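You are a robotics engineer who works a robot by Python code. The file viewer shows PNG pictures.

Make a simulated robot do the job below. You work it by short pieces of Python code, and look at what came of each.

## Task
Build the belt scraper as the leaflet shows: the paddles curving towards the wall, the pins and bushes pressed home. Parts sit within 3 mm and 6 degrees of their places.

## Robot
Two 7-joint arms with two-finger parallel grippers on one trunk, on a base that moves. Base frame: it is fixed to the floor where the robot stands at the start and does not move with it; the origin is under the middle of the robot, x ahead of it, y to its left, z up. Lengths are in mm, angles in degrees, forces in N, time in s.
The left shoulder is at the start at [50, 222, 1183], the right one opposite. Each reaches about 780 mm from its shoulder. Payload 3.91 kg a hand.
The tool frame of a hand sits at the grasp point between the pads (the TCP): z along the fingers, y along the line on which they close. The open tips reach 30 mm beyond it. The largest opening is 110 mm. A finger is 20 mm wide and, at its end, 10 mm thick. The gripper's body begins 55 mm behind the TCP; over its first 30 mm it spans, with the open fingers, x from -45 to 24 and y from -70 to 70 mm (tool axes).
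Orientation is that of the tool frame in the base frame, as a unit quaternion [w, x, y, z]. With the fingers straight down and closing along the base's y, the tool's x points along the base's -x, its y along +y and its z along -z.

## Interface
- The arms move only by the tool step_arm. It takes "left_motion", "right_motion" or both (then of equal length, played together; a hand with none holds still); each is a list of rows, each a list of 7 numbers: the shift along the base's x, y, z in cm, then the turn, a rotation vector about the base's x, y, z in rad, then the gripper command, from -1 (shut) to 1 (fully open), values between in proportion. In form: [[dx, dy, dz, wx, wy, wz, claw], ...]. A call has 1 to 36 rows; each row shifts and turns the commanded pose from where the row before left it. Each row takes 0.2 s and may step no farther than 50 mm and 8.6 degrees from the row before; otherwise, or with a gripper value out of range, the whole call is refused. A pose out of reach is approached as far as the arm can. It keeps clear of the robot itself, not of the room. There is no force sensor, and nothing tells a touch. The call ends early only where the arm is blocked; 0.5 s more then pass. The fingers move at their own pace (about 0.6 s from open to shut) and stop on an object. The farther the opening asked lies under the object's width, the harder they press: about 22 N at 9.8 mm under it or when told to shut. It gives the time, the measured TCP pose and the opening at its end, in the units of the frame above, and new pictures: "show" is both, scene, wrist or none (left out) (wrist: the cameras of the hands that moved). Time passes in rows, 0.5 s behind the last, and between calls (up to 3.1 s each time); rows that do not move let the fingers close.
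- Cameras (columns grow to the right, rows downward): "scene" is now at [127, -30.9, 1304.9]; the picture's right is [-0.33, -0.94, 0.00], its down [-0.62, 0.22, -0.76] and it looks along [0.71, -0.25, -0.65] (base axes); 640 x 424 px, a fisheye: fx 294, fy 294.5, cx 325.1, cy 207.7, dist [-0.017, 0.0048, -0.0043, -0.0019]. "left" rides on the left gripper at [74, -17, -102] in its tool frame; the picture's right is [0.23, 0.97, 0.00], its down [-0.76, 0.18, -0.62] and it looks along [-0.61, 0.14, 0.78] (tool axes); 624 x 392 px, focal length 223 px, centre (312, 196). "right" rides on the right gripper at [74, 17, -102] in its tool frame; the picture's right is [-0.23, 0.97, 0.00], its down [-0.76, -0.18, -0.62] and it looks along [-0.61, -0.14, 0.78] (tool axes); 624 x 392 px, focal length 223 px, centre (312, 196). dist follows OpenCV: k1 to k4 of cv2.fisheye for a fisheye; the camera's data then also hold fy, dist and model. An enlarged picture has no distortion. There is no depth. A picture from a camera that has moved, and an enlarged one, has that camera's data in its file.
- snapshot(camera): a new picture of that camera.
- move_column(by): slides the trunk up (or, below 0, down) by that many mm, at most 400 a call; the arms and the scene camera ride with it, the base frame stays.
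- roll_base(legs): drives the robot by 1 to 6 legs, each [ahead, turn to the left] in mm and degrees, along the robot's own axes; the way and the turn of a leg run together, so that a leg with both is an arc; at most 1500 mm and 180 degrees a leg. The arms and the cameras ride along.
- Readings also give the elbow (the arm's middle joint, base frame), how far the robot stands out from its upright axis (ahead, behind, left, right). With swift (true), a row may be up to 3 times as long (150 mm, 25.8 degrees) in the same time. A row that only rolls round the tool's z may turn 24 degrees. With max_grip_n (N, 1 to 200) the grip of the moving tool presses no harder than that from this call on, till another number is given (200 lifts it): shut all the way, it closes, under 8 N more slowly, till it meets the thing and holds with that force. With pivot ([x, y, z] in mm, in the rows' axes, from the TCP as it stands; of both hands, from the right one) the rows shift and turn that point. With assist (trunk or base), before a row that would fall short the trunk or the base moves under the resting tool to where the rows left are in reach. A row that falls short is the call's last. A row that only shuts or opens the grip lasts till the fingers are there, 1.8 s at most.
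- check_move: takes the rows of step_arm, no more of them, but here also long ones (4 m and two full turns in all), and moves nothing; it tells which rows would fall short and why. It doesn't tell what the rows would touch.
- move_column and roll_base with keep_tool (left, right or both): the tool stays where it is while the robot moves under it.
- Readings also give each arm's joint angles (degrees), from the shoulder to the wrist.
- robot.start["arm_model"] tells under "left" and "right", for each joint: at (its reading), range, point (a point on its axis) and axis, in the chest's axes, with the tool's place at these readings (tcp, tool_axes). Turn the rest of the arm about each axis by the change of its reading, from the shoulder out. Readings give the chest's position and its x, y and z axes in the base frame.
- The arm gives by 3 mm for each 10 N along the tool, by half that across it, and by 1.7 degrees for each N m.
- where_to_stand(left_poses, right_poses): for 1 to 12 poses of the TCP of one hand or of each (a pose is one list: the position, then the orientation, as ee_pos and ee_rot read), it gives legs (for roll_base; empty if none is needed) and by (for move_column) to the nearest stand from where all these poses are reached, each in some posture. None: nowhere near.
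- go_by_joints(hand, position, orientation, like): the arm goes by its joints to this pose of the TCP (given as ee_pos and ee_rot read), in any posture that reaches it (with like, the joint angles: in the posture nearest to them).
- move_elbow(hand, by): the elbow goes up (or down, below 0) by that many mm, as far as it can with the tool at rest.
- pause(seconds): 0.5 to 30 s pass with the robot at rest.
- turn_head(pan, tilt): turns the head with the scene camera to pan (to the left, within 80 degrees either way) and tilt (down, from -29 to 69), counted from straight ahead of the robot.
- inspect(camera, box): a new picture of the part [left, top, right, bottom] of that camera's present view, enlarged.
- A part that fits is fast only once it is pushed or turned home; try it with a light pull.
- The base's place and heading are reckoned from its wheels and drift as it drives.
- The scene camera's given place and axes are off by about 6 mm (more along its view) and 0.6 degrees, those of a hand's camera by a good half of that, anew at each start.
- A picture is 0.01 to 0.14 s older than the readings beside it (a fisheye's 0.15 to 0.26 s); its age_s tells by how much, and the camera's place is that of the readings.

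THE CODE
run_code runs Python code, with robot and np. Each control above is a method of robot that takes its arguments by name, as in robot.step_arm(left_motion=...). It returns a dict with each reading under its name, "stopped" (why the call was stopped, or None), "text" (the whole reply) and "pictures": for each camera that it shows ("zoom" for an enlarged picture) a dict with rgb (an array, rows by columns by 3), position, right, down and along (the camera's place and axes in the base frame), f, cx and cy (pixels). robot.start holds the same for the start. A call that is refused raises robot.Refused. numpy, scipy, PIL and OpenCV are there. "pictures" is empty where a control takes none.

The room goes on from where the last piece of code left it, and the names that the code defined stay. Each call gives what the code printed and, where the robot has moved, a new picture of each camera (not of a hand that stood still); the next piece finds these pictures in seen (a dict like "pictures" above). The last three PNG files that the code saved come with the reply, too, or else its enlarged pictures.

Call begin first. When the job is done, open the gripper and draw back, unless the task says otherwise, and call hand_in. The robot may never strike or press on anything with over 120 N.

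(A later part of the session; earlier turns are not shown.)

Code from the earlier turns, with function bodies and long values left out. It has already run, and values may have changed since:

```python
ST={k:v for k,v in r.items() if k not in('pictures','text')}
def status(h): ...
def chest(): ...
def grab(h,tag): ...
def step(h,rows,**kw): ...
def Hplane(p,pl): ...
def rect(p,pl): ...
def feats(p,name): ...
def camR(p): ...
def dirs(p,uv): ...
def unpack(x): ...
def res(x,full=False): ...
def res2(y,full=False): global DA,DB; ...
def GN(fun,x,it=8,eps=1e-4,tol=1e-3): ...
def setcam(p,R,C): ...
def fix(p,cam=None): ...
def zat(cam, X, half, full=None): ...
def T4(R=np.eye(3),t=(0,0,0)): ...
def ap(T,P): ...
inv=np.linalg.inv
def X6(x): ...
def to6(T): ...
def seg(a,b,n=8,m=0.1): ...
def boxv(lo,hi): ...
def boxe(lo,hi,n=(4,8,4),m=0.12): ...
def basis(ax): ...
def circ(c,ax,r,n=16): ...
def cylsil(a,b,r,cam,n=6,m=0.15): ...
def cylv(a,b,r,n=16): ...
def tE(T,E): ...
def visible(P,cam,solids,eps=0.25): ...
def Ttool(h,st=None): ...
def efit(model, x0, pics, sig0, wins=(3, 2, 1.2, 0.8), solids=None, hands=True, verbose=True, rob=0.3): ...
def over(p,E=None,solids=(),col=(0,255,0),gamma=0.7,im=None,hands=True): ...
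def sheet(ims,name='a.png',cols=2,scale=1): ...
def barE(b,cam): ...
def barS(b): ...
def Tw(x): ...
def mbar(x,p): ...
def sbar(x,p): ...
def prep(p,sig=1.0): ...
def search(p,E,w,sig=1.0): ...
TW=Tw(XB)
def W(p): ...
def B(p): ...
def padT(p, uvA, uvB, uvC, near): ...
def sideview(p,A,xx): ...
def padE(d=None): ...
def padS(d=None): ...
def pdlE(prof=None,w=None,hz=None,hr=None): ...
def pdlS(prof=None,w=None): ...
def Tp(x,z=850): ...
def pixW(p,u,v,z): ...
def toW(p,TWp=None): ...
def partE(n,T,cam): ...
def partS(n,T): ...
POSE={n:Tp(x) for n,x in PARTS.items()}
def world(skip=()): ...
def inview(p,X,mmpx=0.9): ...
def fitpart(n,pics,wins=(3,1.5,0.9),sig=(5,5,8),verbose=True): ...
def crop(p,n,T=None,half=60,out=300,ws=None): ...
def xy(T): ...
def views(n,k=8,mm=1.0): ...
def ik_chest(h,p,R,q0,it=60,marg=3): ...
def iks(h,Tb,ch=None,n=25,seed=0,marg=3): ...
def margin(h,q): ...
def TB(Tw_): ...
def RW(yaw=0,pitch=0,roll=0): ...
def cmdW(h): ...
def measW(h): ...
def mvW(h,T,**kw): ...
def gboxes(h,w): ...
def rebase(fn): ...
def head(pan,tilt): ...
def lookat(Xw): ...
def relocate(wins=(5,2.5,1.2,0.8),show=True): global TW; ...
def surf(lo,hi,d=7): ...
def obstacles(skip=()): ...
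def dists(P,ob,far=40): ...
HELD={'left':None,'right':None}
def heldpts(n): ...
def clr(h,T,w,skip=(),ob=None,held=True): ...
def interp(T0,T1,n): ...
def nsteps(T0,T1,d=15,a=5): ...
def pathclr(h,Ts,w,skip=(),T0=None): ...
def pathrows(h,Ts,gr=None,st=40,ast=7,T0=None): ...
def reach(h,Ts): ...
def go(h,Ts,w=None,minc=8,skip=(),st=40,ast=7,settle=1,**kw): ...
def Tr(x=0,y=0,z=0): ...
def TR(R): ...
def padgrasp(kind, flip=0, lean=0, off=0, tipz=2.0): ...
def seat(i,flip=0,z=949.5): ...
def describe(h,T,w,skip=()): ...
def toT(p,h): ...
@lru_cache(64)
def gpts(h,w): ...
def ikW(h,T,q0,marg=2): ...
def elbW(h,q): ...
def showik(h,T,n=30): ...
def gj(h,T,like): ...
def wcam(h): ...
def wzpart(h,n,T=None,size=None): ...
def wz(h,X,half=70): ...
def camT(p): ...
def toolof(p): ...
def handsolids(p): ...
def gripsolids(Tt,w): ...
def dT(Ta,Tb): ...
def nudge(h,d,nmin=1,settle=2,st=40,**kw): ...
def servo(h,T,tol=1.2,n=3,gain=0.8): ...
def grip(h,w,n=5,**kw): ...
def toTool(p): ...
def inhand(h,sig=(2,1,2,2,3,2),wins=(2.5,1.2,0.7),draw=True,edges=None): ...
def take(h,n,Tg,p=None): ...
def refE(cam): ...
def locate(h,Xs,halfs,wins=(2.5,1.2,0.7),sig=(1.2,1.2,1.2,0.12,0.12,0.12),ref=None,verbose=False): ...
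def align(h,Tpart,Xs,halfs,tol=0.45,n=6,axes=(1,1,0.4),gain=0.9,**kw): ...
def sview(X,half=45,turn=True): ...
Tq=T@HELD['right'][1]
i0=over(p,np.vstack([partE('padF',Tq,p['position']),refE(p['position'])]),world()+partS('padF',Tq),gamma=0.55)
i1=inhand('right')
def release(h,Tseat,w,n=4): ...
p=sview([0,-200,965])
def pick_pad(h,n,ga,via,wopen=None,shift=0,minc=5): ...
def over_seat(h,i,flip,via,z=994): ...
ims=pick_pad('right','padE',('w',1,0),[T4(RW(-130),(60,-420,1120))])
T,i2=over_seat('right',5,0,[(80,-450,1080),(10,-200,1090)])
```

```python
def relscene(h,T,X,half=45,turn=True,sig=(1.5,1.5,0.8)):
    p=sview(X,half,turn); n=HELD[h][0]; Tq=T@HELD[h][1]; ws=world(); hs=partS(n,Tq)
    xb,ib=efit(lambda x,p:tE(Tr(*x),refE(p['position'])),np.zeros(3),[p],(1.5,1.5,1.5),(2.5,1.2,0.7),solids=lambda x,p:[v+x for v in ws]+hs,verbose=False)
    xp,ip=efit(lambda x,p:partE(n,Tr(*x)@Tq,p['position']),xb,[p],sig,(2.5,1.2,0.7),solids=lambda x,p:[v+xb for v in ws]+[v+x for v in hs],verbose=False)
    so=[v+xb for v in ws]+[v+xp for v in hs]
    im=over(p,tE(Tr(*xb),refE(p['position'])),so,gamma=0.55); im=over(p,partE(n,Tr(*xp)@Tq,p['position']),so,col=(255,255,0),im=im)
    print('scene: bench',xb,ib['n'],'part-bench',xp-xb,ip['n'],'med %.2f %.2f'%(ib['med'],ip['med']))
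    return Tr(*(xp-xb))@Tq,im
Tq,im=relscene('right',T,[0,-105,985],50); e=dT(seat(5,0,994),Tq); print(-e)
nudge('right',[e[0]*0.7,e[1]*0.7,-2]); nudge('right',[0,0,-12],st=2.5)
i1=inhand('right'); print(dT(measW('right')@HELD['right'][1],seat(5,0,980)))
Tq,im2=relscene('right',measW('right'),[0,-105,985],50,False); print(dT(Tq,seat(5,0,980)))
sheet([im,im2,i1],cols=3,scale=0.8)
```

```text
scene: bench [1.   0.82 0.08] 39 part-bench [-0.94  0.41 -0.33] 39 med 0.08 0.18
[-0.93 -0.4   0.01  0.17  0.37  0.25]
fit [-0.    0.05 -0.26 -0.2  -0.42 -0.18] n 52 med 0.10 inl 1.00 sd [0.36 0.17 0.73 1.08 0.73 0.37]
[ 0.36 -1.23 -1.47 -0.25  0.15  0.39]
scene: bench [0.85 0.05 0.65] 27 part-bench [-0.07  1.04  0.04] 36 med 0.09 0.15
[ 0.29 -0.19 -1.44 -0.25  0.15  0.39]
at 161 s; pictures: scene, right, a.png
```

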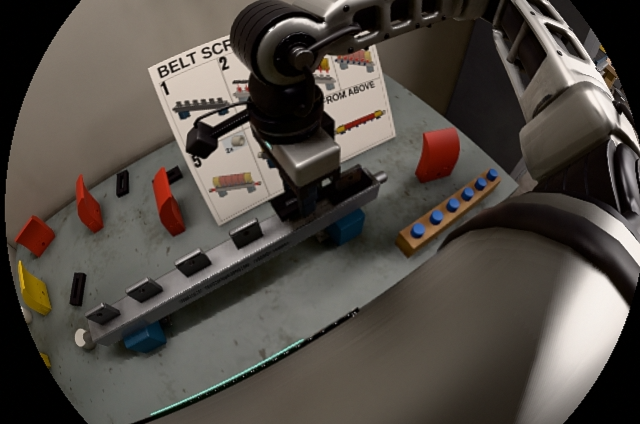

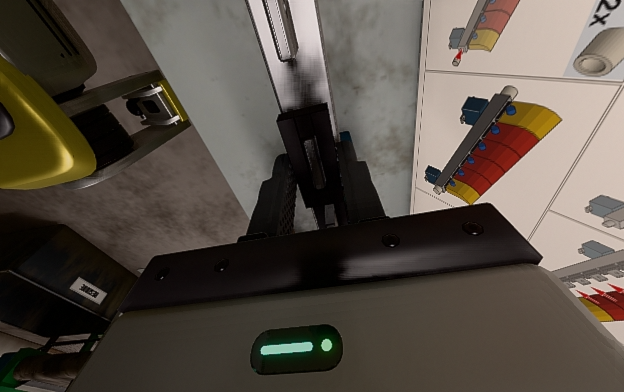

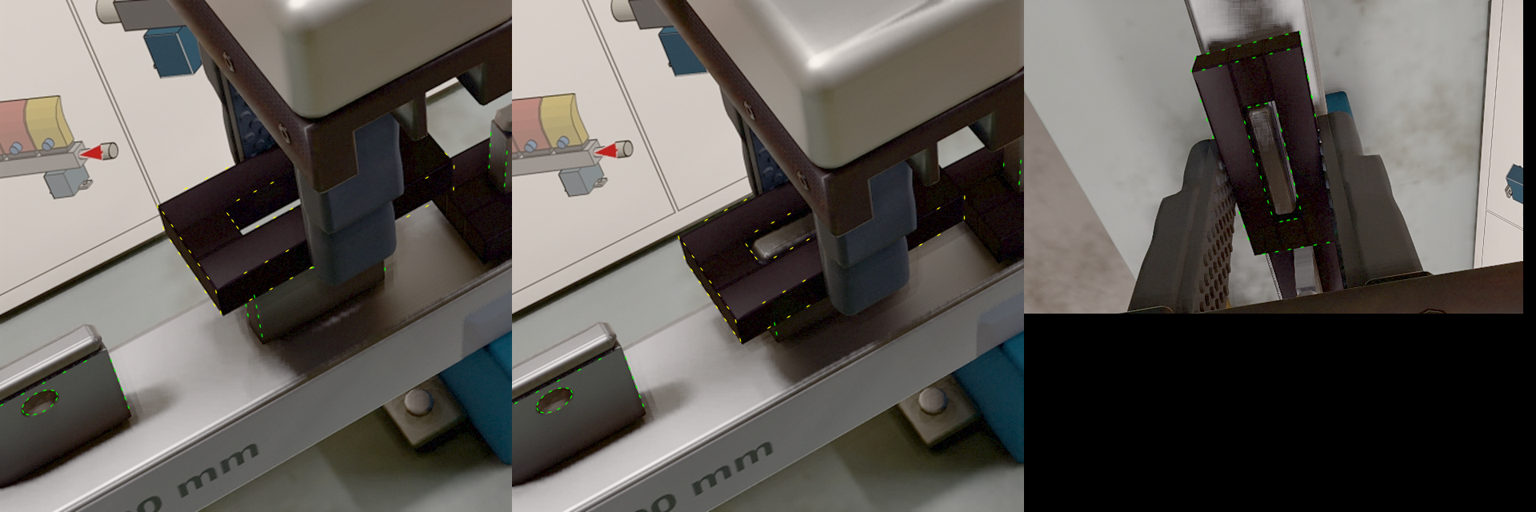

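```python
def setdown_pad(h,i,flip,wrel=42):
    Tq=measW(h)@HELD[h][1]; nudge(h,[0,0,950.3-Tq[2,3]],st=4); print('down',dT(measW(h)@HELD[h][1],seat(i,flip)))
    print(release(h,seat(i,flip),wrel)); nudge(h,[0,0,55],st=12); go(h,Tr(z=60)@cmdW(h))
setdown_pad('right',5,0)
go('right',T4(RW(-90),(50,-400,1150)))
ql=np.array(ST['left_joint angles']); print(ql)
def test(h,n,ga,i,w=50,shift=0):
    Gp=padgrasp(*ga); print(n,ga)
    for nm,T in (('pick',POSE[n]@Gp@Tr(y=shift)),('seat0',seat(i,0)@Gp),('seat1',seat(i,1)@Gp)):
        o=[]
        for d7 in(0,180):
            q,e=ikW(h,T,ql+[0,0,0,0,0,0,d7]); o.append((e,q))
        e,q=min(o,key=lambda t:t[0]); print('  ',nm,'x',T[:3,0],'z',T[:3,2],q.round(),round(e,1),elbW(h,q).round(),clr(h,T,w,(n,'table','bar')))
test('left','padD',('w',0,-18,0),4); test('left','padD',('w',1,18,0),4)
test('left','padC',('w',1,25,0),3,62,-12);test('left','padC',('w',0,-25,0),3,62,12)
test('left','padB',('w',1,0,0),2);test('left','padA',('w',1,0,0),1)
```

```text
down [ 0.92 -1.36  1.52 -0.    0.07  0.39]
42.1
[ 139.4   56.9 -115.8  106.5  -60.8   99.1 -133.6]
padD ('w', 0, -18, 0)
   pick x [ 0.04 -0.95  0.31] z [ 0.01 -0.31 -0.95] [  84.   12. -106.   48.  -67.   62.  -57.] 0.0 [  50.  270. 1145.] {'leaf': 6.6, 'R3': 10.7}
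   seat0 x [-0.   -0.95  0.31] z [-0.   -0.31 -0.95] [ 109.   16. -111.  122.  -87.   50.   14.] 0.0 [  35.  292. 1272.] {'stubs': 22.9, 'padE': 37.0}
   seat1 x [0.   0.95 0.31] z [ 0.    0.31 -0.95] [ 110.  -10. -109.   97.  -69.   84. -170.] 0.0 [  31.  157. 1274.] {'stubs': 22.9, 'padE': 33.7}
padD ('w', 1, 18, 0)
   pick x [-0.04  0.95 -0.31] z [ 0.01 -0.31 -0.95] [  90.    9. -123.   48.  -49.   56.  118.] 0.1 [  54.  257. 1173.] {'R2': 25.2, 'R3': 10.5}
   seat0 x [ 0.    0.95 -0.31] z [-0.   -0.31 -0.95] [ 138.   -3. -135.  122.  -45.   17.  168.] 0.0 [ -33.  198. 1393.] {'stubs': 22.9, 'padE': 37.0}
   seat1 x [-0.   -0.95 -0.31] z [ 0.    0.31 -0.95] [ 110.  -10. -109.   97.  -69.   84.   10.] 0.0 [  31.  157. 1276.] {'stubs': 22.9, 'padE': 33.7}
padC ('w', 1, 25, 0)
   pick x [-0.9   0.11 -0.42] z [ 0.42 -0.05 -0.91] [  91.   19. -122.   62.  -91.   43. -137.] 0.0 [  44.  312. 1179.] {'padD': 33.0, 'R2': 3.6}
   seat0 x [ 0.    0.91 -0.42] z [-0.   -0.42 -0.91] [ 136.   18. -145.  134.  -65.   13.  169.] 0.0 [ -32.  312. 1378.] {'stubs': 27.7}
   seat1 x [-0.   -0.91 -0.42] z [ 0.    0.42 -0.91] [ 125.   -9. -123.  109.  -58.   72.    4.] 0.0 [   2.  167. 1342.] {'stubs': 27.7}
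padC ('w', 0, -25, 0)
   pick x [ 0.9  -0.11  0.42] z [ 0.42 -0.05 -0.91] [  91.   19. -122.   62.  -91.   43.   43.] 0.0 [  44.  312. 1179.] {'padD': 33.0, 'R2': 3.7}
   seat0 x [-0.   -0.91  0.42] z [-0.   -0.42 -0.91] [ 108.   39. -116.  134.  -91.   46.    3.] 0.0 [ -10.  404. 1250.] {'stubs': 27.7}
   seat1 x [0.   0.91 0.42] z [ 0.    0.42 -0.91] [ 111.   -1. -113.  109.  -70.   87. -169.] 0.0 [  37.  204. 1283.] {'stubs': 27.7}
padB ('w', 1, 0, 0)
   pick x [-0.9   0.43  0.  ] z [ 0.  0. -1.] [ 103.   56. -129.   96.  -85.   61. -169.] 0.0 [ -66.  468. 1211.] {'Y2': 26.8}
   seat0 x [0. 1. 0.] z [ 0.  0. -1.] [ 141.   14. -145.  134.  -62.   35.  170.] 0.0 [ -48.  288. 1401.] {'stubs': 23.2}
   seat1 x [-0. -1.  0.] z [ 0.  0. -1.] [ 113.   36. -116.  134.  -84.   69.    3.] 0.0 [  -8.  390. 1274.] {'stubs': 23.2}
padA ('w', 1, 0, 0)
   pick x [-0.98  0.21  0.  ] z [ 0.  0. -1.] [ 136.  137. -132.  123. -121.  101.  163.] 0.0 [-376.  445. 1025.] {}
   seat0 x [0. 1. 0.] z [ 0.  0. -1.] [ 129.   50. -135.  138.  -84.   63.  168.] 0.0 [ -75.  448. 1299.] {'stubs': 23.2}
   seat1 x [-0. -1.  0.] z [ 0.  0. -1.] [ 115.   56. -120.  138.  -88.   74.  -12.] 0.0 [ -75.  467. 1250.] {'stubs': 23.2}
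at 169 s; pictures: scene, right
```

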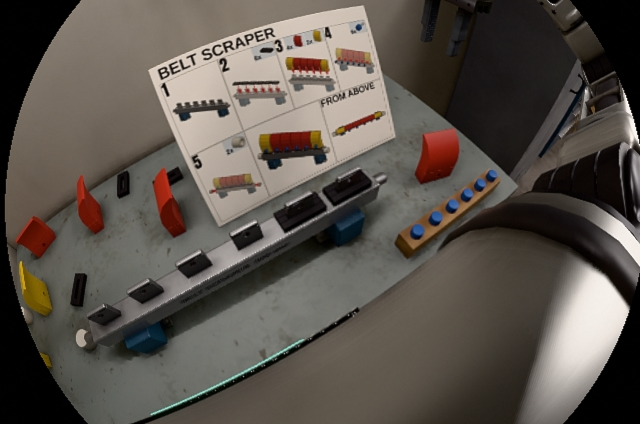

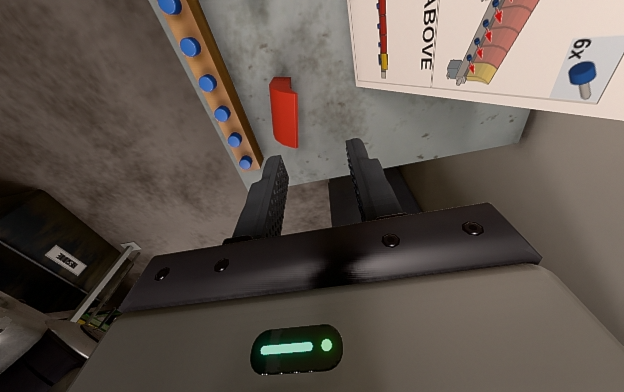

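```python
s=lookat([200,100,900])
ims=pick_pad('left','padD',('w',1,18,0),[T4(RW(90),(130,220,1140)),T4(RW(180),(160,170,1100)),T4(RW(268),(215,130,1040))],minc=5)
status('left'); sheet(ims)
```

```text
fit [286.54  53.78   2.84] n 77 med 0.08 inl 0.92 sd [0.08 0.13 0.23]
fit [287.07  55.83   2.92] n 76 med 0.11 inl 0.97 sd [0.08 0.19 0.24]
fit [287.89  54.62   2.74] n 76 med 0.09 inl 0.96 sd [0.08 0.18 0.24]
at grasp [-0.17  0.29  1.3   0.03  0.1   0.43]
grip 29.0
29.0
fit [ 0.35 -0.17  0.06  0.03 -0.15  0.36] n 57 med 0.06 inl 0.95 sd [0.39 0.15 0.71 0.86 0.44 0.35]
left pos [ 968.5 -200.8  980.4] z [-0.   -0.31 -0.95] y [ 1. -0. -0.] w 29.0 elb [738.8, 19.0, 1226.9] J [101.1, 15.9, -119.1, 57.1, -50.5, 64.3, 123.1] t 187.1
at 187 s; pictures: scene, left, a.png
```

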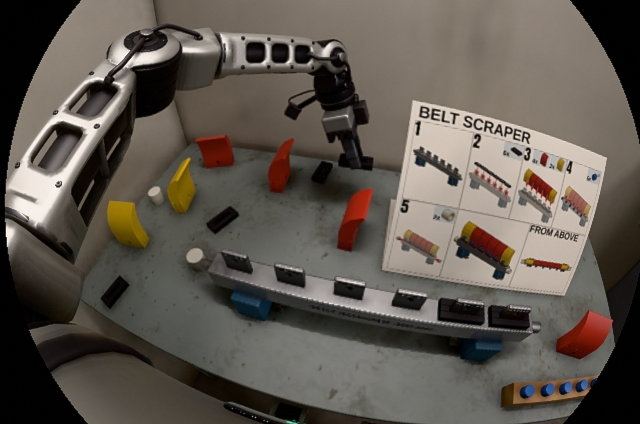

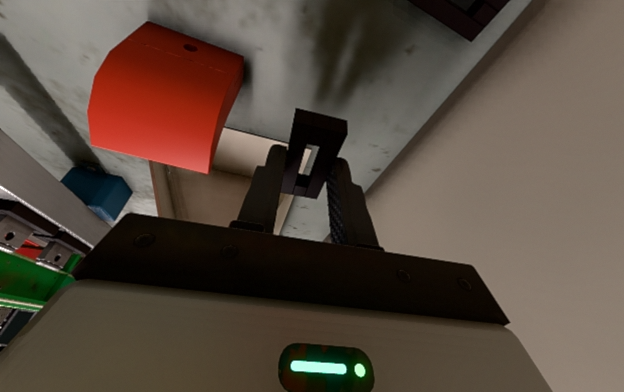

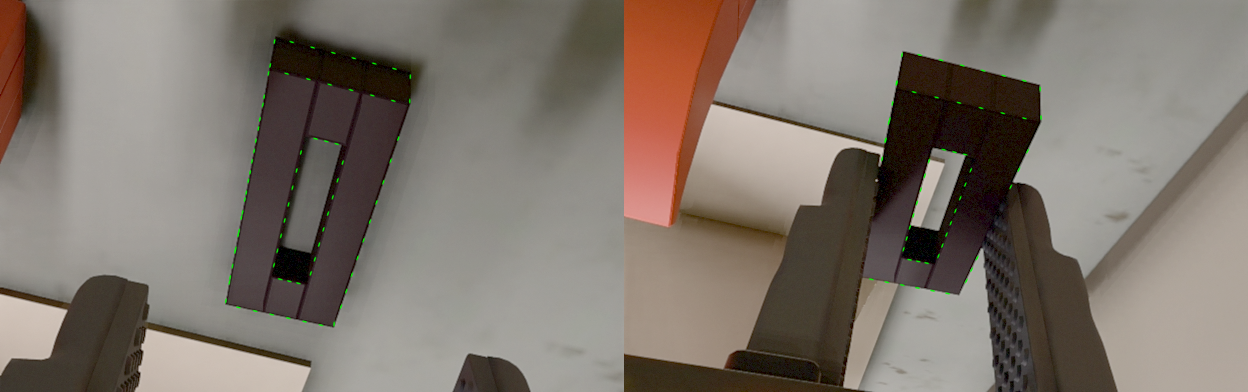

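```python
def align2(h,Tpart,Xw,hw,Xs,hs,tol=0.6,n=3,gain=0.75,axes=(1,1,0.3),**kw):
    for i in range(n+1):
        T,info,ims,x=locate(h,Xw,hw,**kw); ew=dT(T@HELD[h][1],Tpart)
        Tq,im=relscene(h,T,Xs,hs,turn=(i==0),sig=(0.9,0.9,0.6)); e=dT(Tpart,Tq)
        print(' wrist err',ew[:3],'n',info['n'],'med %.2f'%info['med'],'both',-e)
        if (np.linalg.norm(e[:3]*axes)<tol and np.abs(e[3:]).max()<0.8) or i==n: break
        nudge(h,dT(Tpart@inv(HELD[h][1]),Tq@inv(HELD[h][1]))*gain)
    return Tq,ims+[im]
def over_seat(h,i,flip,via,z=994):
    G=inv(HELD[h][1]); Th=seat(i,flip,z+1)
    go(h,[v if v.shape==(4,4) else T4((Th@G)[:3,:3],v) for v in map(np.array,via)]+[Tr(z=30)@Th@G]); go(h,Th@G,minc=2,st=12); status(h)
    y=(3.5-i)*80; c=wcam(h)
    return align2(h,seat(i,flip,z),[[0,y+0.35*(c[1]-y),975]],[150],[0,y+0.15*(c[1]-y),985],52)
def engage_pad(h,i,flip,Tq):
    e=dT(seat(i,flip,994),Tq)
    if np.abs(e[:2]).max()>1.3: raise RuntimeError('not aligned %s'%e)
    T0=HELD[h][1].copy(); nudge(h,[e[0]*0.5,e[1]*0.5,e[2]-14],st=2.5); i1=inhand(h); slip=to6(inv(T0)@HELD[h][1]); e=dT(measW(h)@HELD[h][1],seat(i,flip,980)); print('slip',slip,'err',e)
    ok=abs(slip[2])<1.5 and np.abs(slip[3:]).max()<2.5 and e[2]<2.5
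    return ok,i1
Tq,ims=over_seat('left',4,1,[T4(RW(265,0,0),(200,120,1070)),T4(RW(180),(100,60,1090)),(10,-50,1085)])
ok,i1=engage_pad('left',4,1,Tq); print(ok); sheet([ims[1],np.vstack([ims[0],i1])])
```

```text
left pos [ 674.7 -321.9 1027.5] z [ 0.02  0.3  -0.95] y [-1.    0.05 -0.01] w 29.0 elb [722.1, -103.3, 1280.6] J [110.4, -7.6, -101.4, 97.3, -67.9, 91.5, 10.6] t 195.0
scene: bench [-0.14 -0.05  0.39] 22 part-bench [ 0.36 -0.84  0.07] 40 med 0.13 0.09
 wrist err [-1.07 -2.44 -1.01] n 20 med 0.15 both [-0.71 -3.29 -0.95 -0.34 -0.21  0.12]
scene: bench [0.58 0.29 1.12] 32 part-bench [-0.16 -1.29 -0.28] 35 med 0.11 0.14
 wrist err [-0.32  0.83 -0.17] n 18 med 0.15 both [-0.48 -0.46 -0.44  0.09  0.01 -0.1 ]
scene: bench [0.66 0.27 1.09] 36 part-bench [-0.16 -0.84 -0.26] 34 med 0.10 0.11
 wrist err [0.19 1.29 0.42] n 18 med 0.11 both [ 0.03  0.45  0.16  0.07 -0.   -0.07]
fit [ 0.08 -0.05 -0.19  0.08  0.24 -0.07] n 57 med 0.04 inl 1.00 sd [0.39 0.16 0.72 0.85 0.42 0.36]
slip [-0.06  0.16  0.16  0.24  0.1   0.04] err [ 0.94  2.57  0.7  -0.1  -0.14 -0.02]
True
at 202 s; pictures: scene, left, a.png
```

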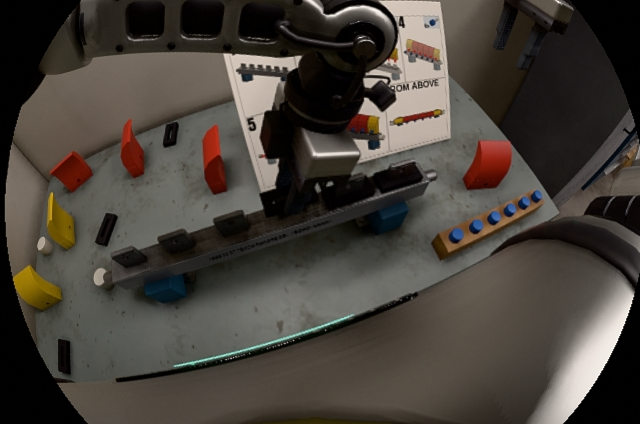

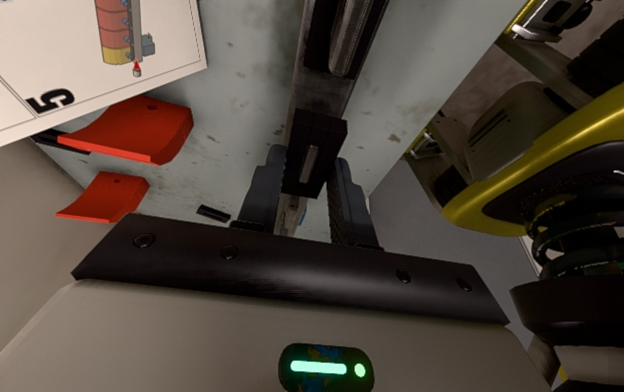

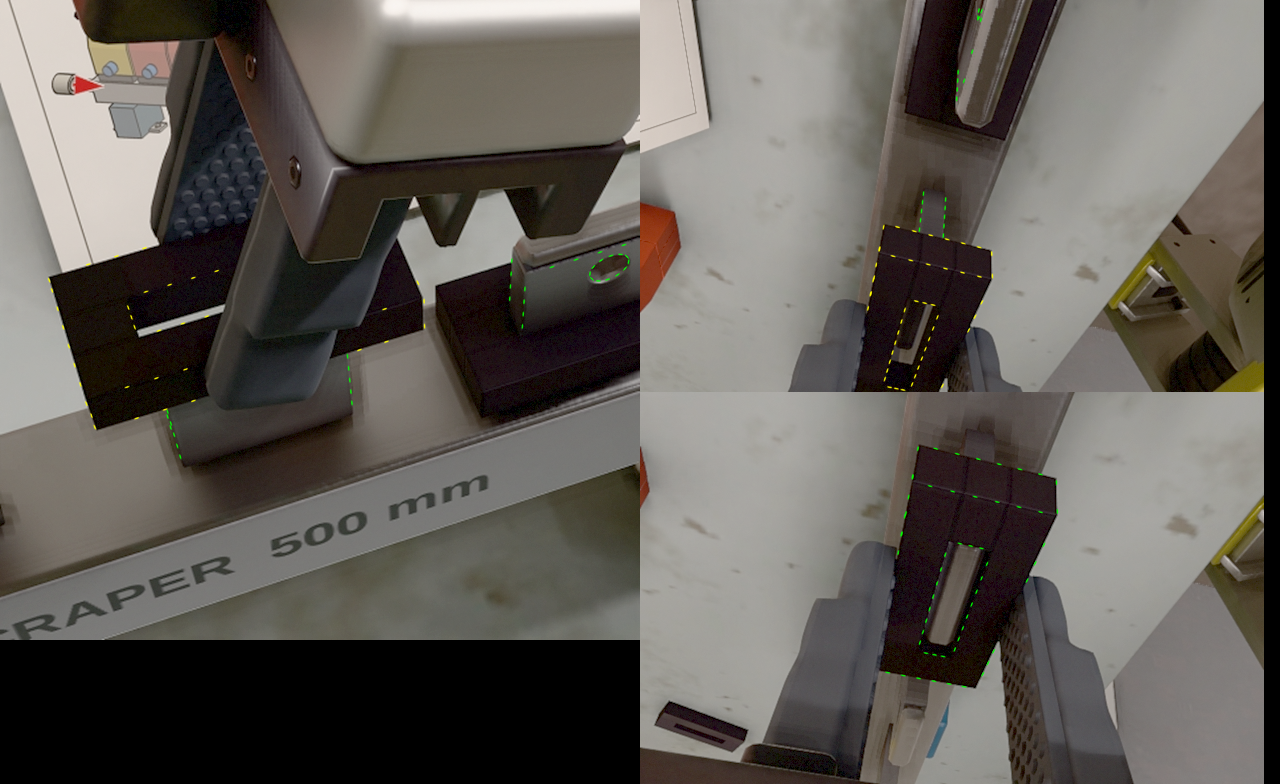

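```python
setdown_pad('left',4,1)
go('left',[T4(RW(45),(130,130,1110))]); s=lookat([250,150,900])
ims=pick_pad('left','padC',('w',1,25,0),[T4(RW(0,20),(240,165,1030))],wopen=68,shift=-15,minc=5)
status('left'); sheet(ims)
```

```text
down [ 0.12  2.93  1.   -0.1  -0.14 -0.02]
41.9
fit [351.6  167.31  83.04] n 76 med 0.14 inl 0.91 sd [0.2  0.09 0.26]
fit [353.28 166.64  82.78] n 76 med 0.17 inl 0.95 sd [0.21 0.09 0.29]
fit [353.64 167.07  82.98] n 73 med 0.15 inl 1.00 sd [0.2  0.1  0.28]
at grasp [ 1.9  -1.49  0.04  0.19 -0.21 -0.05]
fit [352.75 166.19  82.91] n 74 med 0.11 inl 0.96 sd [0.2  0.1  0.28]
at grasp [ 0.06 -0.62 -0.08 -0.21  0.05 -0.  ]
grip 28.9
28.9
fit [-0.29 -0.27  0.09  0.14  0.29  0.32] n 53 med 0.04 inl 1.00 sd [0.44 0.16 0.78 0.81 0.38 0.39]
left pos [ 991.4 -133.3  975.1] z [ 0.41 -0.08 -0.91] y [ 0.18  0.98 -0.01] w 28.9 elb [721.7, 93.6, 1182.5] J [90.0, 31.7, -97.4, 80.2, -106.7, 64.4, -133.1] t 223.3
at 223 s; pictures: scene, left, a.png
```

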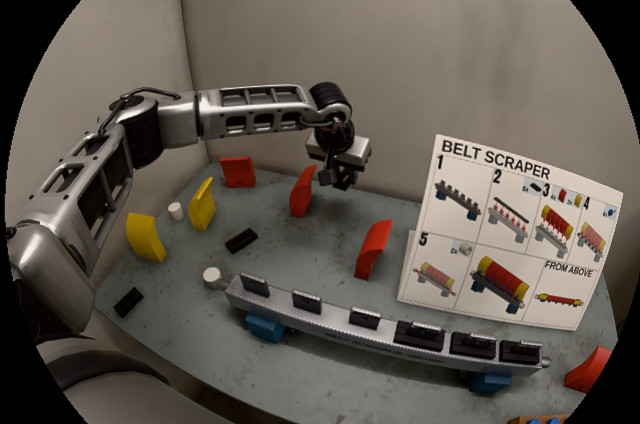

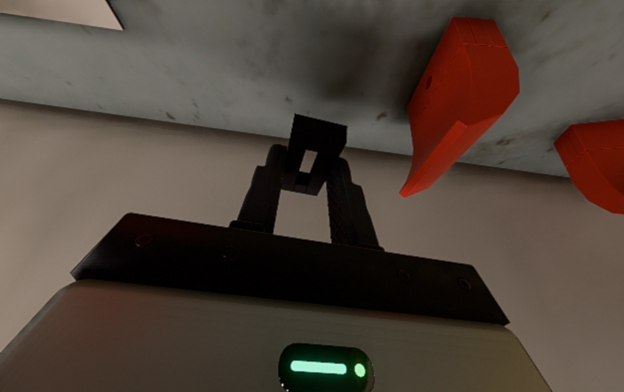

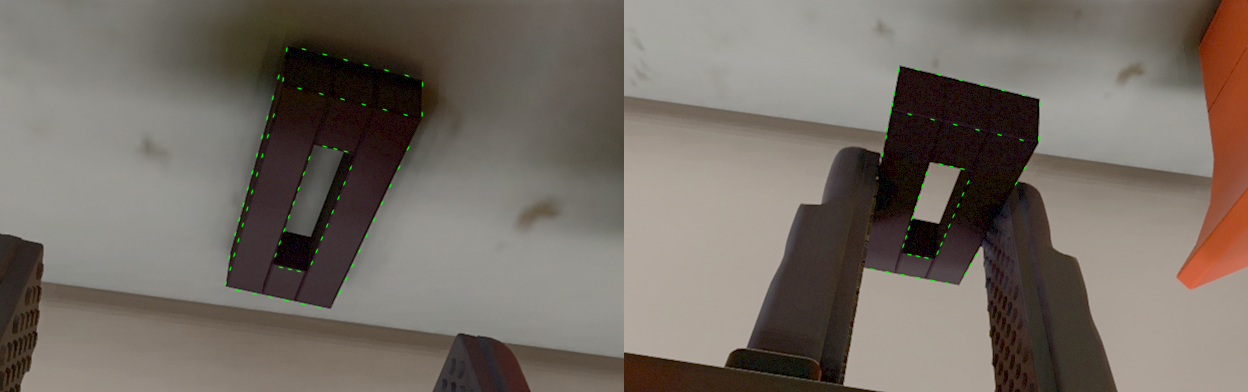

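```python
print(clr('left',seat(3,1)@inv(HELD['left'][1]),42,held=False))
Tq,ims=over_seat('left',3,1,[Tr(240,150,1050)@TR(cmdW('left')[:3,:3]),(60,40,1085)])
ok,i1=engage_pad('left',3,1,Tq); print(ok); sheet([ims[1],np.vstack([ims[0],i1])])
if ok: setdown_pad('left',3,1)
```

```text
{'stubs': 19.1, 'bar': 1.2, 'padD': 29.0}
left pos [ 679.1 -244.1 1025.2] z [ 0.02  0.43 -0.9 ] y [-1.    0.05 -0.  ] w 28.9 elb [722.4, -55.8, 1293.7] J [113.7, 1.2, -106.5, 109.0, -66.6, 93.2, 10.3] t 229.0
scene: bench [-0.61 -0.39  0.19] 23 part-bench [ 0.26 -0.85 -0.05] 32 med 0.19 0.10
 wrist err [-1.8  -0.11 -1.6 ] n 24 med 0.07 both [-1.53 -0.96 -1.65 -0.06 -0.05 -0.24]
scene: bench [0.31 0.01 1.09] 32 part-bench [-0.18 -0.81 -0.22] 33 med 0.19 0.11
 wrist err [0.34 0.13 0.46] n 26 med 0.10 both [ 0.15 -0.68  0.24 -0.09 -0.03  0.27]
scene: bench [0.27 0.18 1.17] 26 part-bench [ 0.26 -1.1  -0.07] 31 med 0.13 0.09
 wrist err [-0.01  1.28 -1.13] n 25 med 0.10 both [ 0.25  0.18 -1.2  -0.01 -0.02 -0.16]
fit [ 0.19  0.05 -0.12  0.16  0.08 -0.17] n 57 med 0.06 inl 0.96 sd [0.42 0.17 0.74 0.78 0.35 0.4 ]
slip [0.02 0.23 0.03 0.07 0.22 0.08] err [ 0.14  1.06  1.61 -0.05 -0.2  -0.08]
True
down [ 0.08  0.46  0.71 -0.05 -0.2  -0.08]
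42.2
at 241 s; pictures: scene, left, a.png
```

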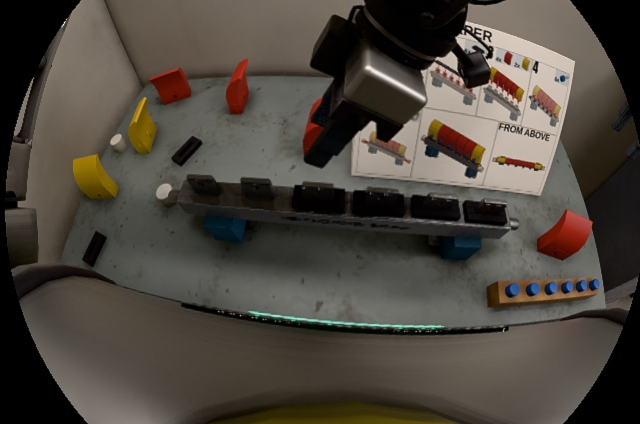

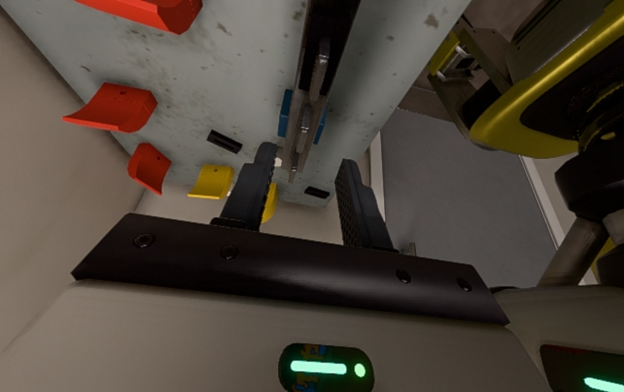

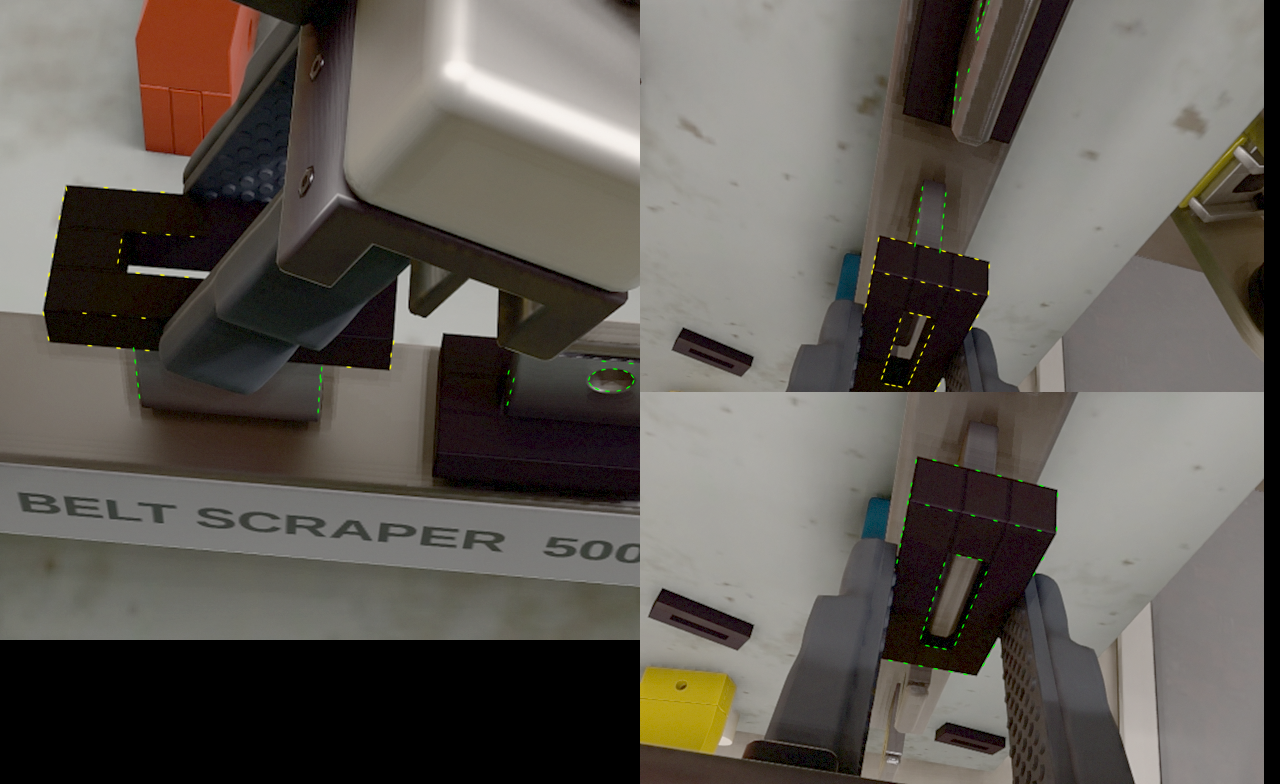

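```python
ql=np.array(ST['left_joint angles'])
test('left','padB',('w',0,15,0),2);test('left','padA',('w',0,0,0),1);test('left','padA',('w',0,10,0),1)
s=lookat([100,250,900])
ims0=pick_pad('left','padB',('w',0,15,0),[T4(RW(130),(120,250,1080))],wopen=48,minc=5)
Tq,ims=over_seat('left',2,0,[Tr(150,310,1050)@TR(cmdW('left')[:3,:3]),(30,130,1080)])
ok,i1=engage_pad('left',2,0,Tq); print(ok); sheet([ims[1],np.vstack([ims[0],i1])])
if ok: setdown_pad('left',2,0)
```

```text
padB ('w', 0, 15, 0)
   pick x [ 0.87 -0.42 -0.26] z [-0.23  0.11 -0.97] [  91.   49. -113.   83.  -85.   82.    7.] 0.0 [ -33.  441. 1177.] {'Y2': 27.5, 'R2': 19.9}
   seat0 x [-0.   -0.97 -0.26] z [ 0.    0.26 -0.97] [ 94.  28. -98. 128. -88.  98.  10.] 0.0 [  29.  349. 1201.] {'stubs': 22.9, 'padC': 34.7}
   seat1 x [ 0.    0.97 -0.26] z [-0.   -0.26 -0.97] [ 132.   40. -139.  138.  -77.   40.  169.] 0.0 [ -55.  408. 1329.] {'stubs': 22.9, 'padC': 36.9}
padA ('w', 0, 0, 0)
   pick x [ 0.98 -0.21  0.  ] z [ 0.  0. -1.] [ 122.  129. -129.  123. -113.   90.  -11.] 0.0 [-382.  472. 1078.] {'Y1': 39.7}
   seat0 x [-0. -1.  0.] z [ 0.  0. -1.] [ 109.   58. -114.  138.  -89.   78.  -12.] 0.0 [ -77.  472. 1232.] {'stubs': 23.2}
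   seat1 x [0. 1. 0.] z [ 0.  0. -1.] [ 134.   46. -142.  138.  -81.   58.  166.] 0.0 [ -77.  435. 1321.] {'stubs': 23.2}
padA ('w', 0, 10, 0)
   pick x [ 0.96 -0.21 -0.17] z [-0.17  0.04 -0.98] [ 125.  119. -135.  120. -112.   96.   -5.] 0.0 [-344.  496. 1095.] {'Y1': 14.6}
   seat0 x [-0.   -0.98 -0.17] z [ 0.    0.17 -0.98] [  97.   51. -101.  137.  -91.   93.   -4.] 0.0 [ -40.  446. 1205.] {'stubs': 23.0}
   seat1 x [ 0.    0.98 -0.17] z [-0.   -0.17 -0.98] [ 129.   62. -137.  139.  -82.   60.  158.] 0.0 [-114.  484. 1268.] {'stubs': 23.0}
fit [148.31 335.81  64.45] n 77 med 0.18 inl 0.99 sd [0.13 0.1  0.26]
fit [147.56 335.86  64.35] n 75 med 0.07 inl 0.89 sd [0.15 0.1  0.26]
fit [147.56 335.95  64.35] n 74 med 0.11 inl 0.99 sd [0.15 0.1  0.26]
at grasp [ 1.57  1.48  1.1   0.22 -0.07 -0.01]
grip 29.2
29.2
fit [ 0.03 -0.21 -0.06  0.07  0.17  0.12] n 56 med 0.06 inl 0.96 sd [0.4  0.16 0.72 0.94 0.48 0.34]
left pos [ 685.  -160.1 1026.9] z [ 0.01  0.26 -0.97] y [-1.    0.05 -0.  ] w 29.2 elb [711.6, 65.4, 1289.7] J [113.5, 25.6, -106.2, 127.2, -74.3, 88.0, 6.7] t 256.0
scene: bench [ 0.43 -1.07  0.25] 40 part-bench [ 0.06 -0.51 -0.09] 21 med 0.10 0.11
 wrist err [-0.71 -1.13 -1.06] n 23 med 0.11 both [-0.64 -1.64 -1.15 -0.28 -0.13  0.21]
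scene: bench [ 0.77 -0.18  0.9 ] 38 part-bench [-0.3  -0.95 -0.27] 21 med 0.11 0.07
 wrist err [-0.76  1.57  0.22] n 21 med 0.11 both [-1.06  0.62 -0.06  0.17 -0.03  0.07]
scene: bench [ 0.82 -0.16  0.83] 41 part-bench [-0.73 -0.2  -0.36] 23 med 0.11 0.11
 wrist err [0.82 0.31 0.61] n 21 med 0.12 both [0.09 0.11 0.25 0.17 0.03 0.04]
fit [ 0.09 -0.05 -0.22  0.31  0.1  -0.02] n 56 med 0.06 inl 1.00 sd [0.4  0.17 0.72 0.92 0.46 0.35]
slip [ 0.08 -0.16  0.19 -0.1  -0.3  -0.06] err [ 1.06  1.06 -0.18 -0.06 -0.32 -0.2 ]
True
down [ 0.21  1.06  0.92 -0.13 -0.54 -0.4 ]
42.2
at 268 s; pictures: scene, left, a.png
```

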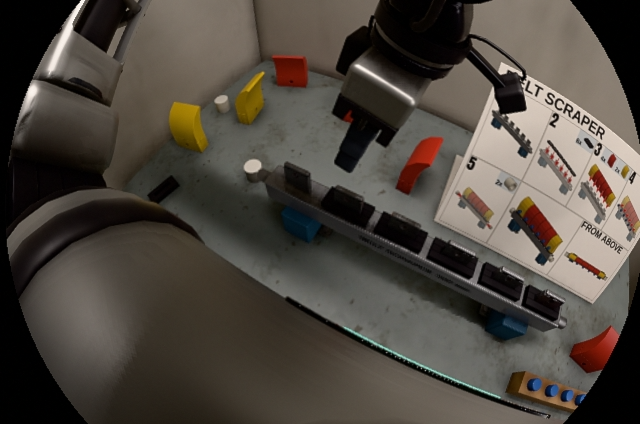

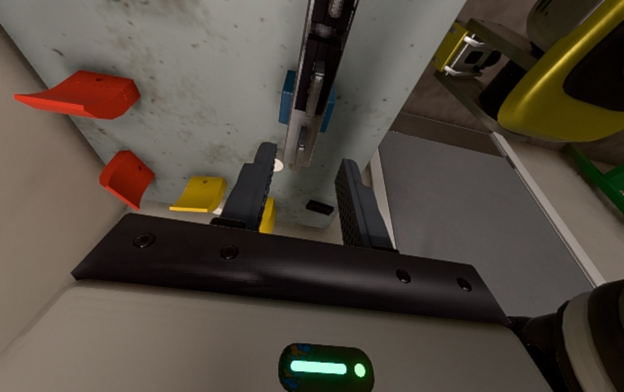

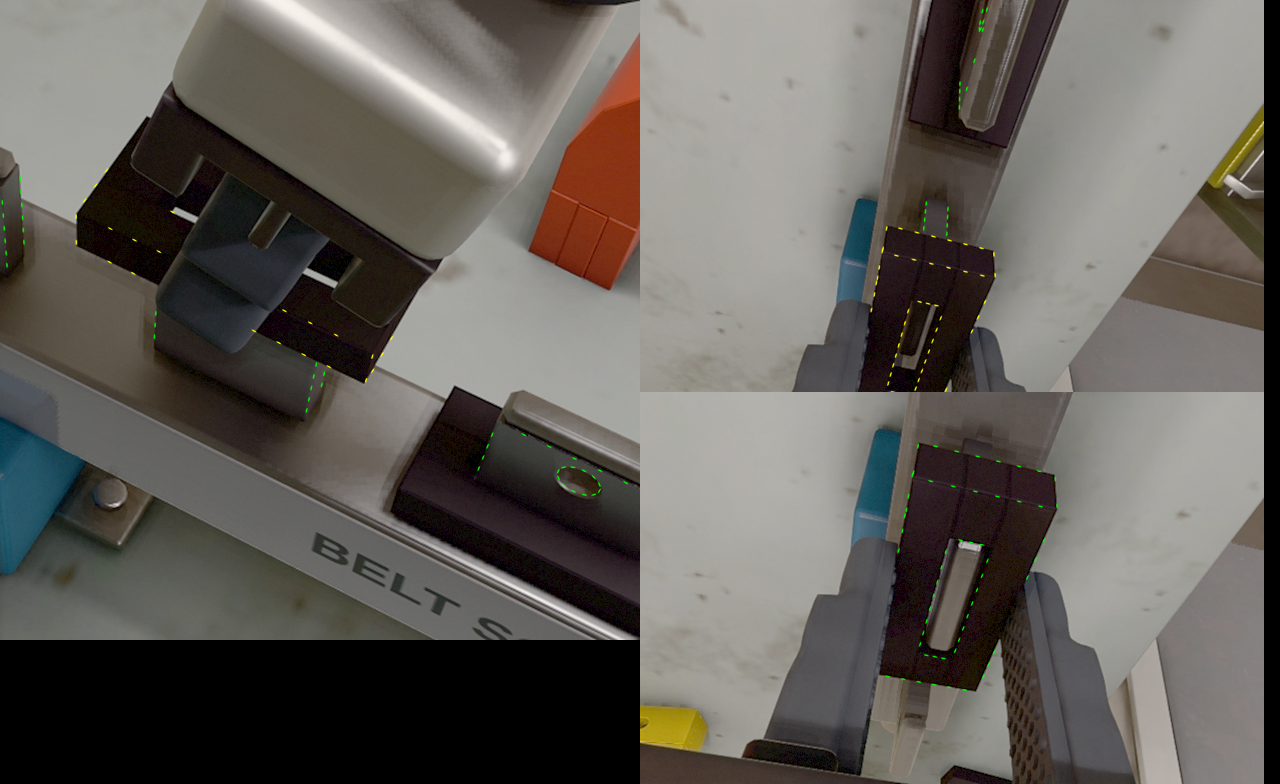

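```python
go('left',T4(RW(90),(40,160,1160)))
def robotW():
    c,C=chest(); p=W(c); return np.array([p[0],p[1],np.degrees(np.arctan2(C[1,0],C[0,0]))-xy(TW)[2]])
def drive(legs):
    r=rebase(lambda: robot.roll_base(legs=[[float(a),float(b)] for a,b in legs])); print('robot',robotW()); return r
drive([[-185,0]]); drive([[0,-24]])
x,y,hd=robotW(); drive([[(-62-y)/np.sin(np.radians(hd)),0]])
x,y,hd=robotW(); drive([[0,-hd*0.96]])
x,y,hd=robotW(); drive([[-280-x,-hd]])
relocate()
```

```text
robot [-475.74   10.28   -0.55]
robot [-475.36   10.5   -26.83]
robot [-329.48  -62.73  -26.82]
robot [-329.49  -62.53    0.89]
robot [-279.36  -61.66    0.03]
fit [ 678.81 -272.96   -3.05] n 193 med 0.17 inl 0.95 sd [0.06 0.07 0.02]
shift [-0.74 -0.55  0.13]
robot in W [-278.28  -60.52 1184.2 ] -0.05208129381387394
at 279 s; pictures: scene, right, left, a.png
```

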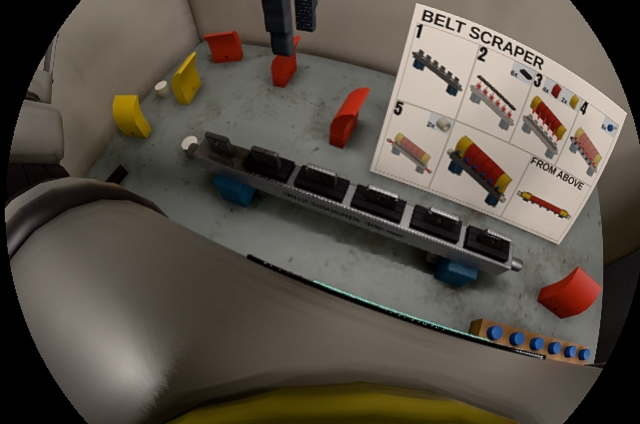

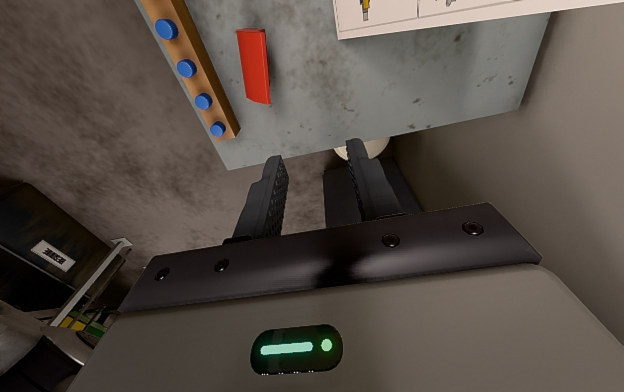

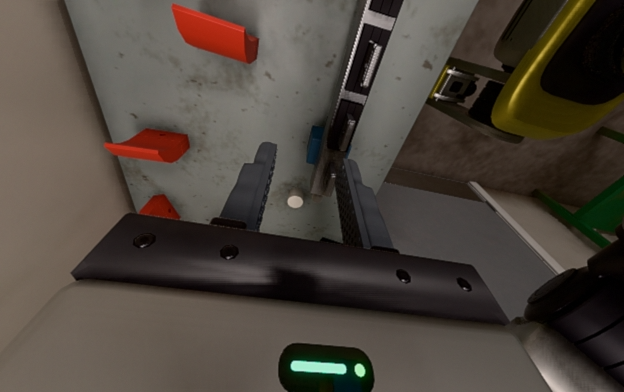

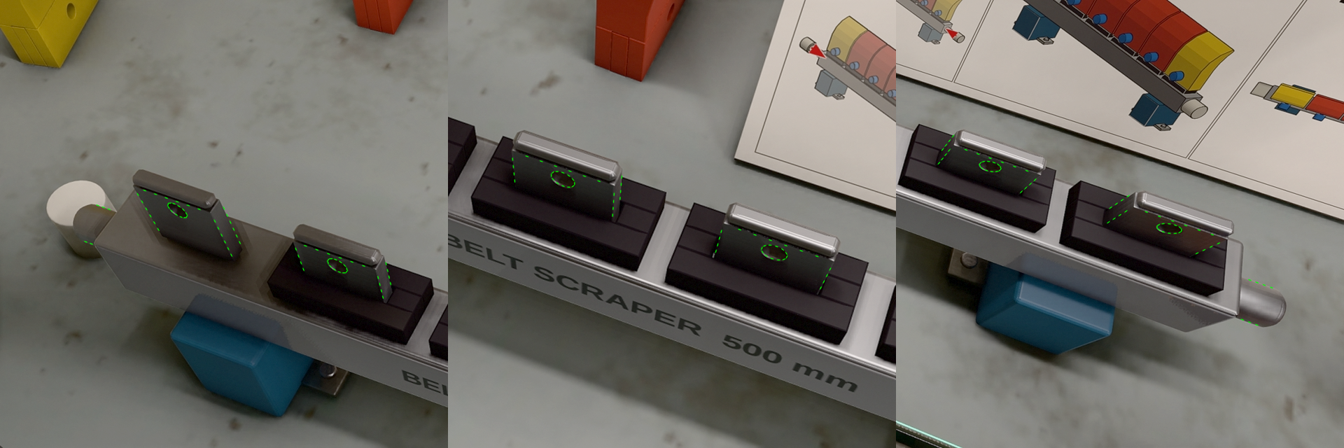

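```python
ql=np.array(ST['left_joint angles'])
test('left','padA',('w',0,-15,0),1); test('left','padA',('w',0,-8,0),1)
s=lookat([0,400,900])
ims0=pick_pad('left','padA',('w',0,-12,0),[T4(RW(150),(-20,400,1090))],wopen=48,minc=5); status('left'); print(W(ST['left_elbow']))
sheet(ims0)
```

```text
padA ('w', 0, -15, 0)
   pick x [ 0.94 -0.21  0.26] z [ 0.25 -0.06 -0.97] [ 103.  133. -117.  111.  -96.   65.  -33.] 0.0 [-410.  393. 1134.] {}
   seat0 x [-0.   -0.97  0.26] z [-0.   -0.26 -0.97] [ 92.  89. -97. 138. -83.  76. -43.] 0.0 [-205.  459. 1183.] {'stubs': 22.9, 'padB': 36.9}
   seat1 x [0.   0.97 0.26] z [ 0.    0.26 -0.97] [ 107.   62. -113.  142.  -94.   94.  168.] 0.0 [ -77.  416. 1222.] {'stubs': 22.9, 'padB': 34.7}
padA ('w', 0, -8, 0)
   pick x [ 0.97 -0.21  0.14] z [ 0.14 -0.03 -0.99] [ 101.  128. -116.  111.  -99.   69.  -26.] 0.0 [-390.  409. 1144.] {}
   seat0 x [-0.   -0.99  0.14] z [-0.   -0.14 -0.99] [ 103.   84. -107.  140.  -88.   80.  -35.] 0.0 [-179.  456. 1189.] {'stubs': 23.0, 'padB': 36.9}
   seat1 x [0.   0.99 0.14] z [ 0.    0.14 -0.99] [ 106.   70. -111.  142.  -94.   90.  162.] 0.1 [-109.  434. 1211.] {'stubs': 23.0, 'padB': 36.3}
fit [-96.14 485.34  77.71] n 77 med 0.12 inl 0.91 sd [0.09 0.09 0.27]
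fit [-96.3  485.1   77.83] n 76 med 0.17 inl 0.96 sd [0.12 0.09 0.29]
fit [-95.72 485.42  77.3 ] n 76 med 0.35 inl 0.72 sd [0.14 0.1  0.33]
at grasp [-0.08  0.88 -1.58 -0.07 -0.27  0.75]
grip 29.0
29.0
fit [-0.87 -0.19  0.43  0.18  1.02 -0.09] n 54 med 0.06 inl 0.98 sd [0.27 0.16 0.57 1.06 0.86 0.48]
left pos [584.4 223.1 980.2] z [ 0.2  -0.05 -0.98] y [-0.26 -0.97  0.  ] w 29.0 elb [281.3, 134.5, 1124.5] J [106.5, 136.0, -96.9, 115.8, -92.1, 88.8, -31.6] t 290.3
[-418.61  385.75 1124.5 ]
at 290 s; pictures: scene, left, a.png
```

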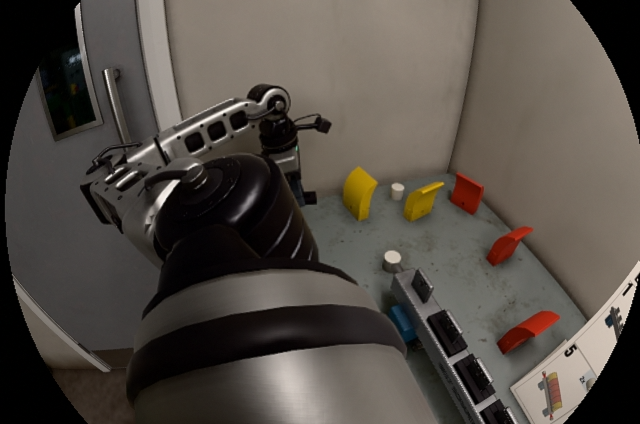

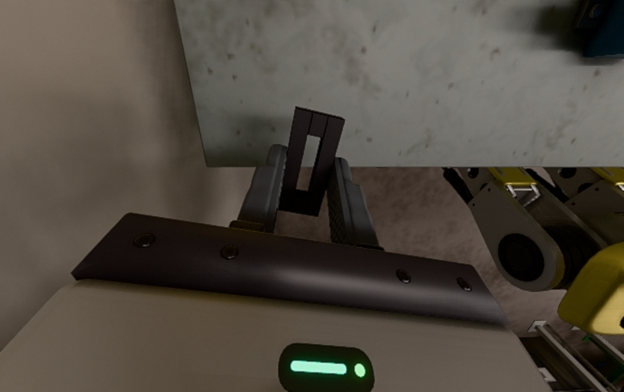

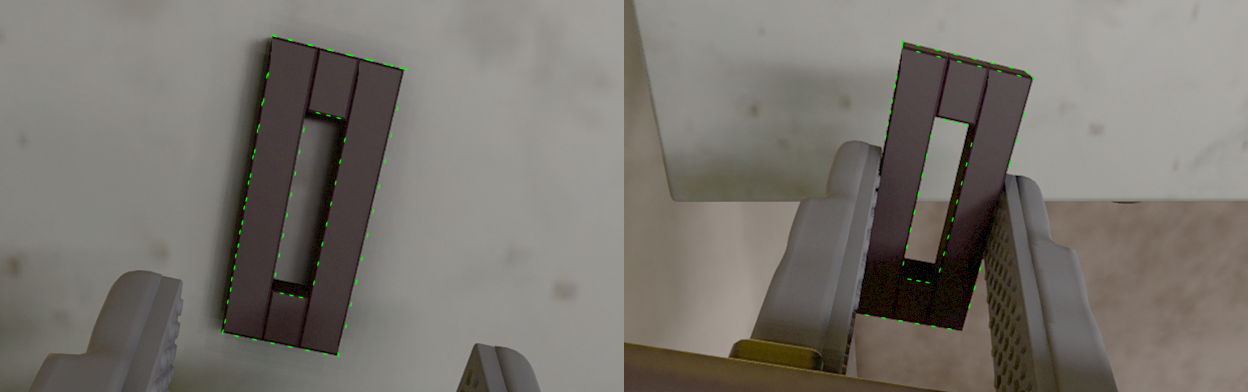

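```python
Tq,ims=over_seat('left',1,0,[Tr(-70,450,1050)@TR(cmdW('left')[:3,:3]),(20,270,1075)])
ok,i1=engage_pad('left',1,0,Tq); print(ok); sheet([ims[1],np.vstack([ims[0],i1])])
if ok: setdown_pad('left',1,0)
```

```text
left pos [ 691.2  -70.  1028. ] z [-0.01 -0.19 -0.98] y [-1.    0.06  0.  ] w 29.0 elb [516.6, 193.7, 1190.3] J [97.4, 86.0, -90.5, 138.5, -77.8, 85.5, -37.4] t 295.4
scene: bench [ 0.19 -0.2   0.19] 48 part-bench [ 1.43 -0.36  0.32] 29 med 0.13 0.19
 wrist err [ 0.02 -0.16  1.94] n 10 med 0.24 both [ 1.45 -0.52  2.26  0.   -0.13 -0.01]
scene: bench [-0.11  0.44  0.69] 48 part-bench [-1.54 -0.   -0.45] 27 med 0.16 0.19
 wrist err [2.08 0.41 0.06] n 9 med 0.20 both [ 0.54  0.41 -0.38 -0.06 -0.21  0.01]
scene: bench [-0.14  0.44  0.66] 45 part-bench [ 1.12 -0.02  0.3 ] 25 med 0.12 0.22
 wrist err [-1.55 -0.23  1.47] n 10 med 0.48 both [-0.43 -0.26  1.78  0.22  0.3  -0.01]
scene: bench [-0.19  0.39  0.8 ] 43 part-bench [1.16 0.11 0.35] 26 med 0.14 0.17
 wrist err [-1.63  0.2  -0.38] n 10 med 0.35 both [-0.46  0.31 -0.04 -0.05 -0.01  0.03]
fit [ 0.21  0.07 -1.54 -0.05 -1.1   0.09] n 55 med 0.15 inl 1.00 sd [0.28 0.15 0.59 1.08 0.91 0.48]
slip [-0.06  0.2   1.56  1.1   0.03 -0.1 ] err [-0.14  2.09  1.42  1.19  0.05 -0.12]
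False
at 303 s; pictures: scene, left, a.png
```

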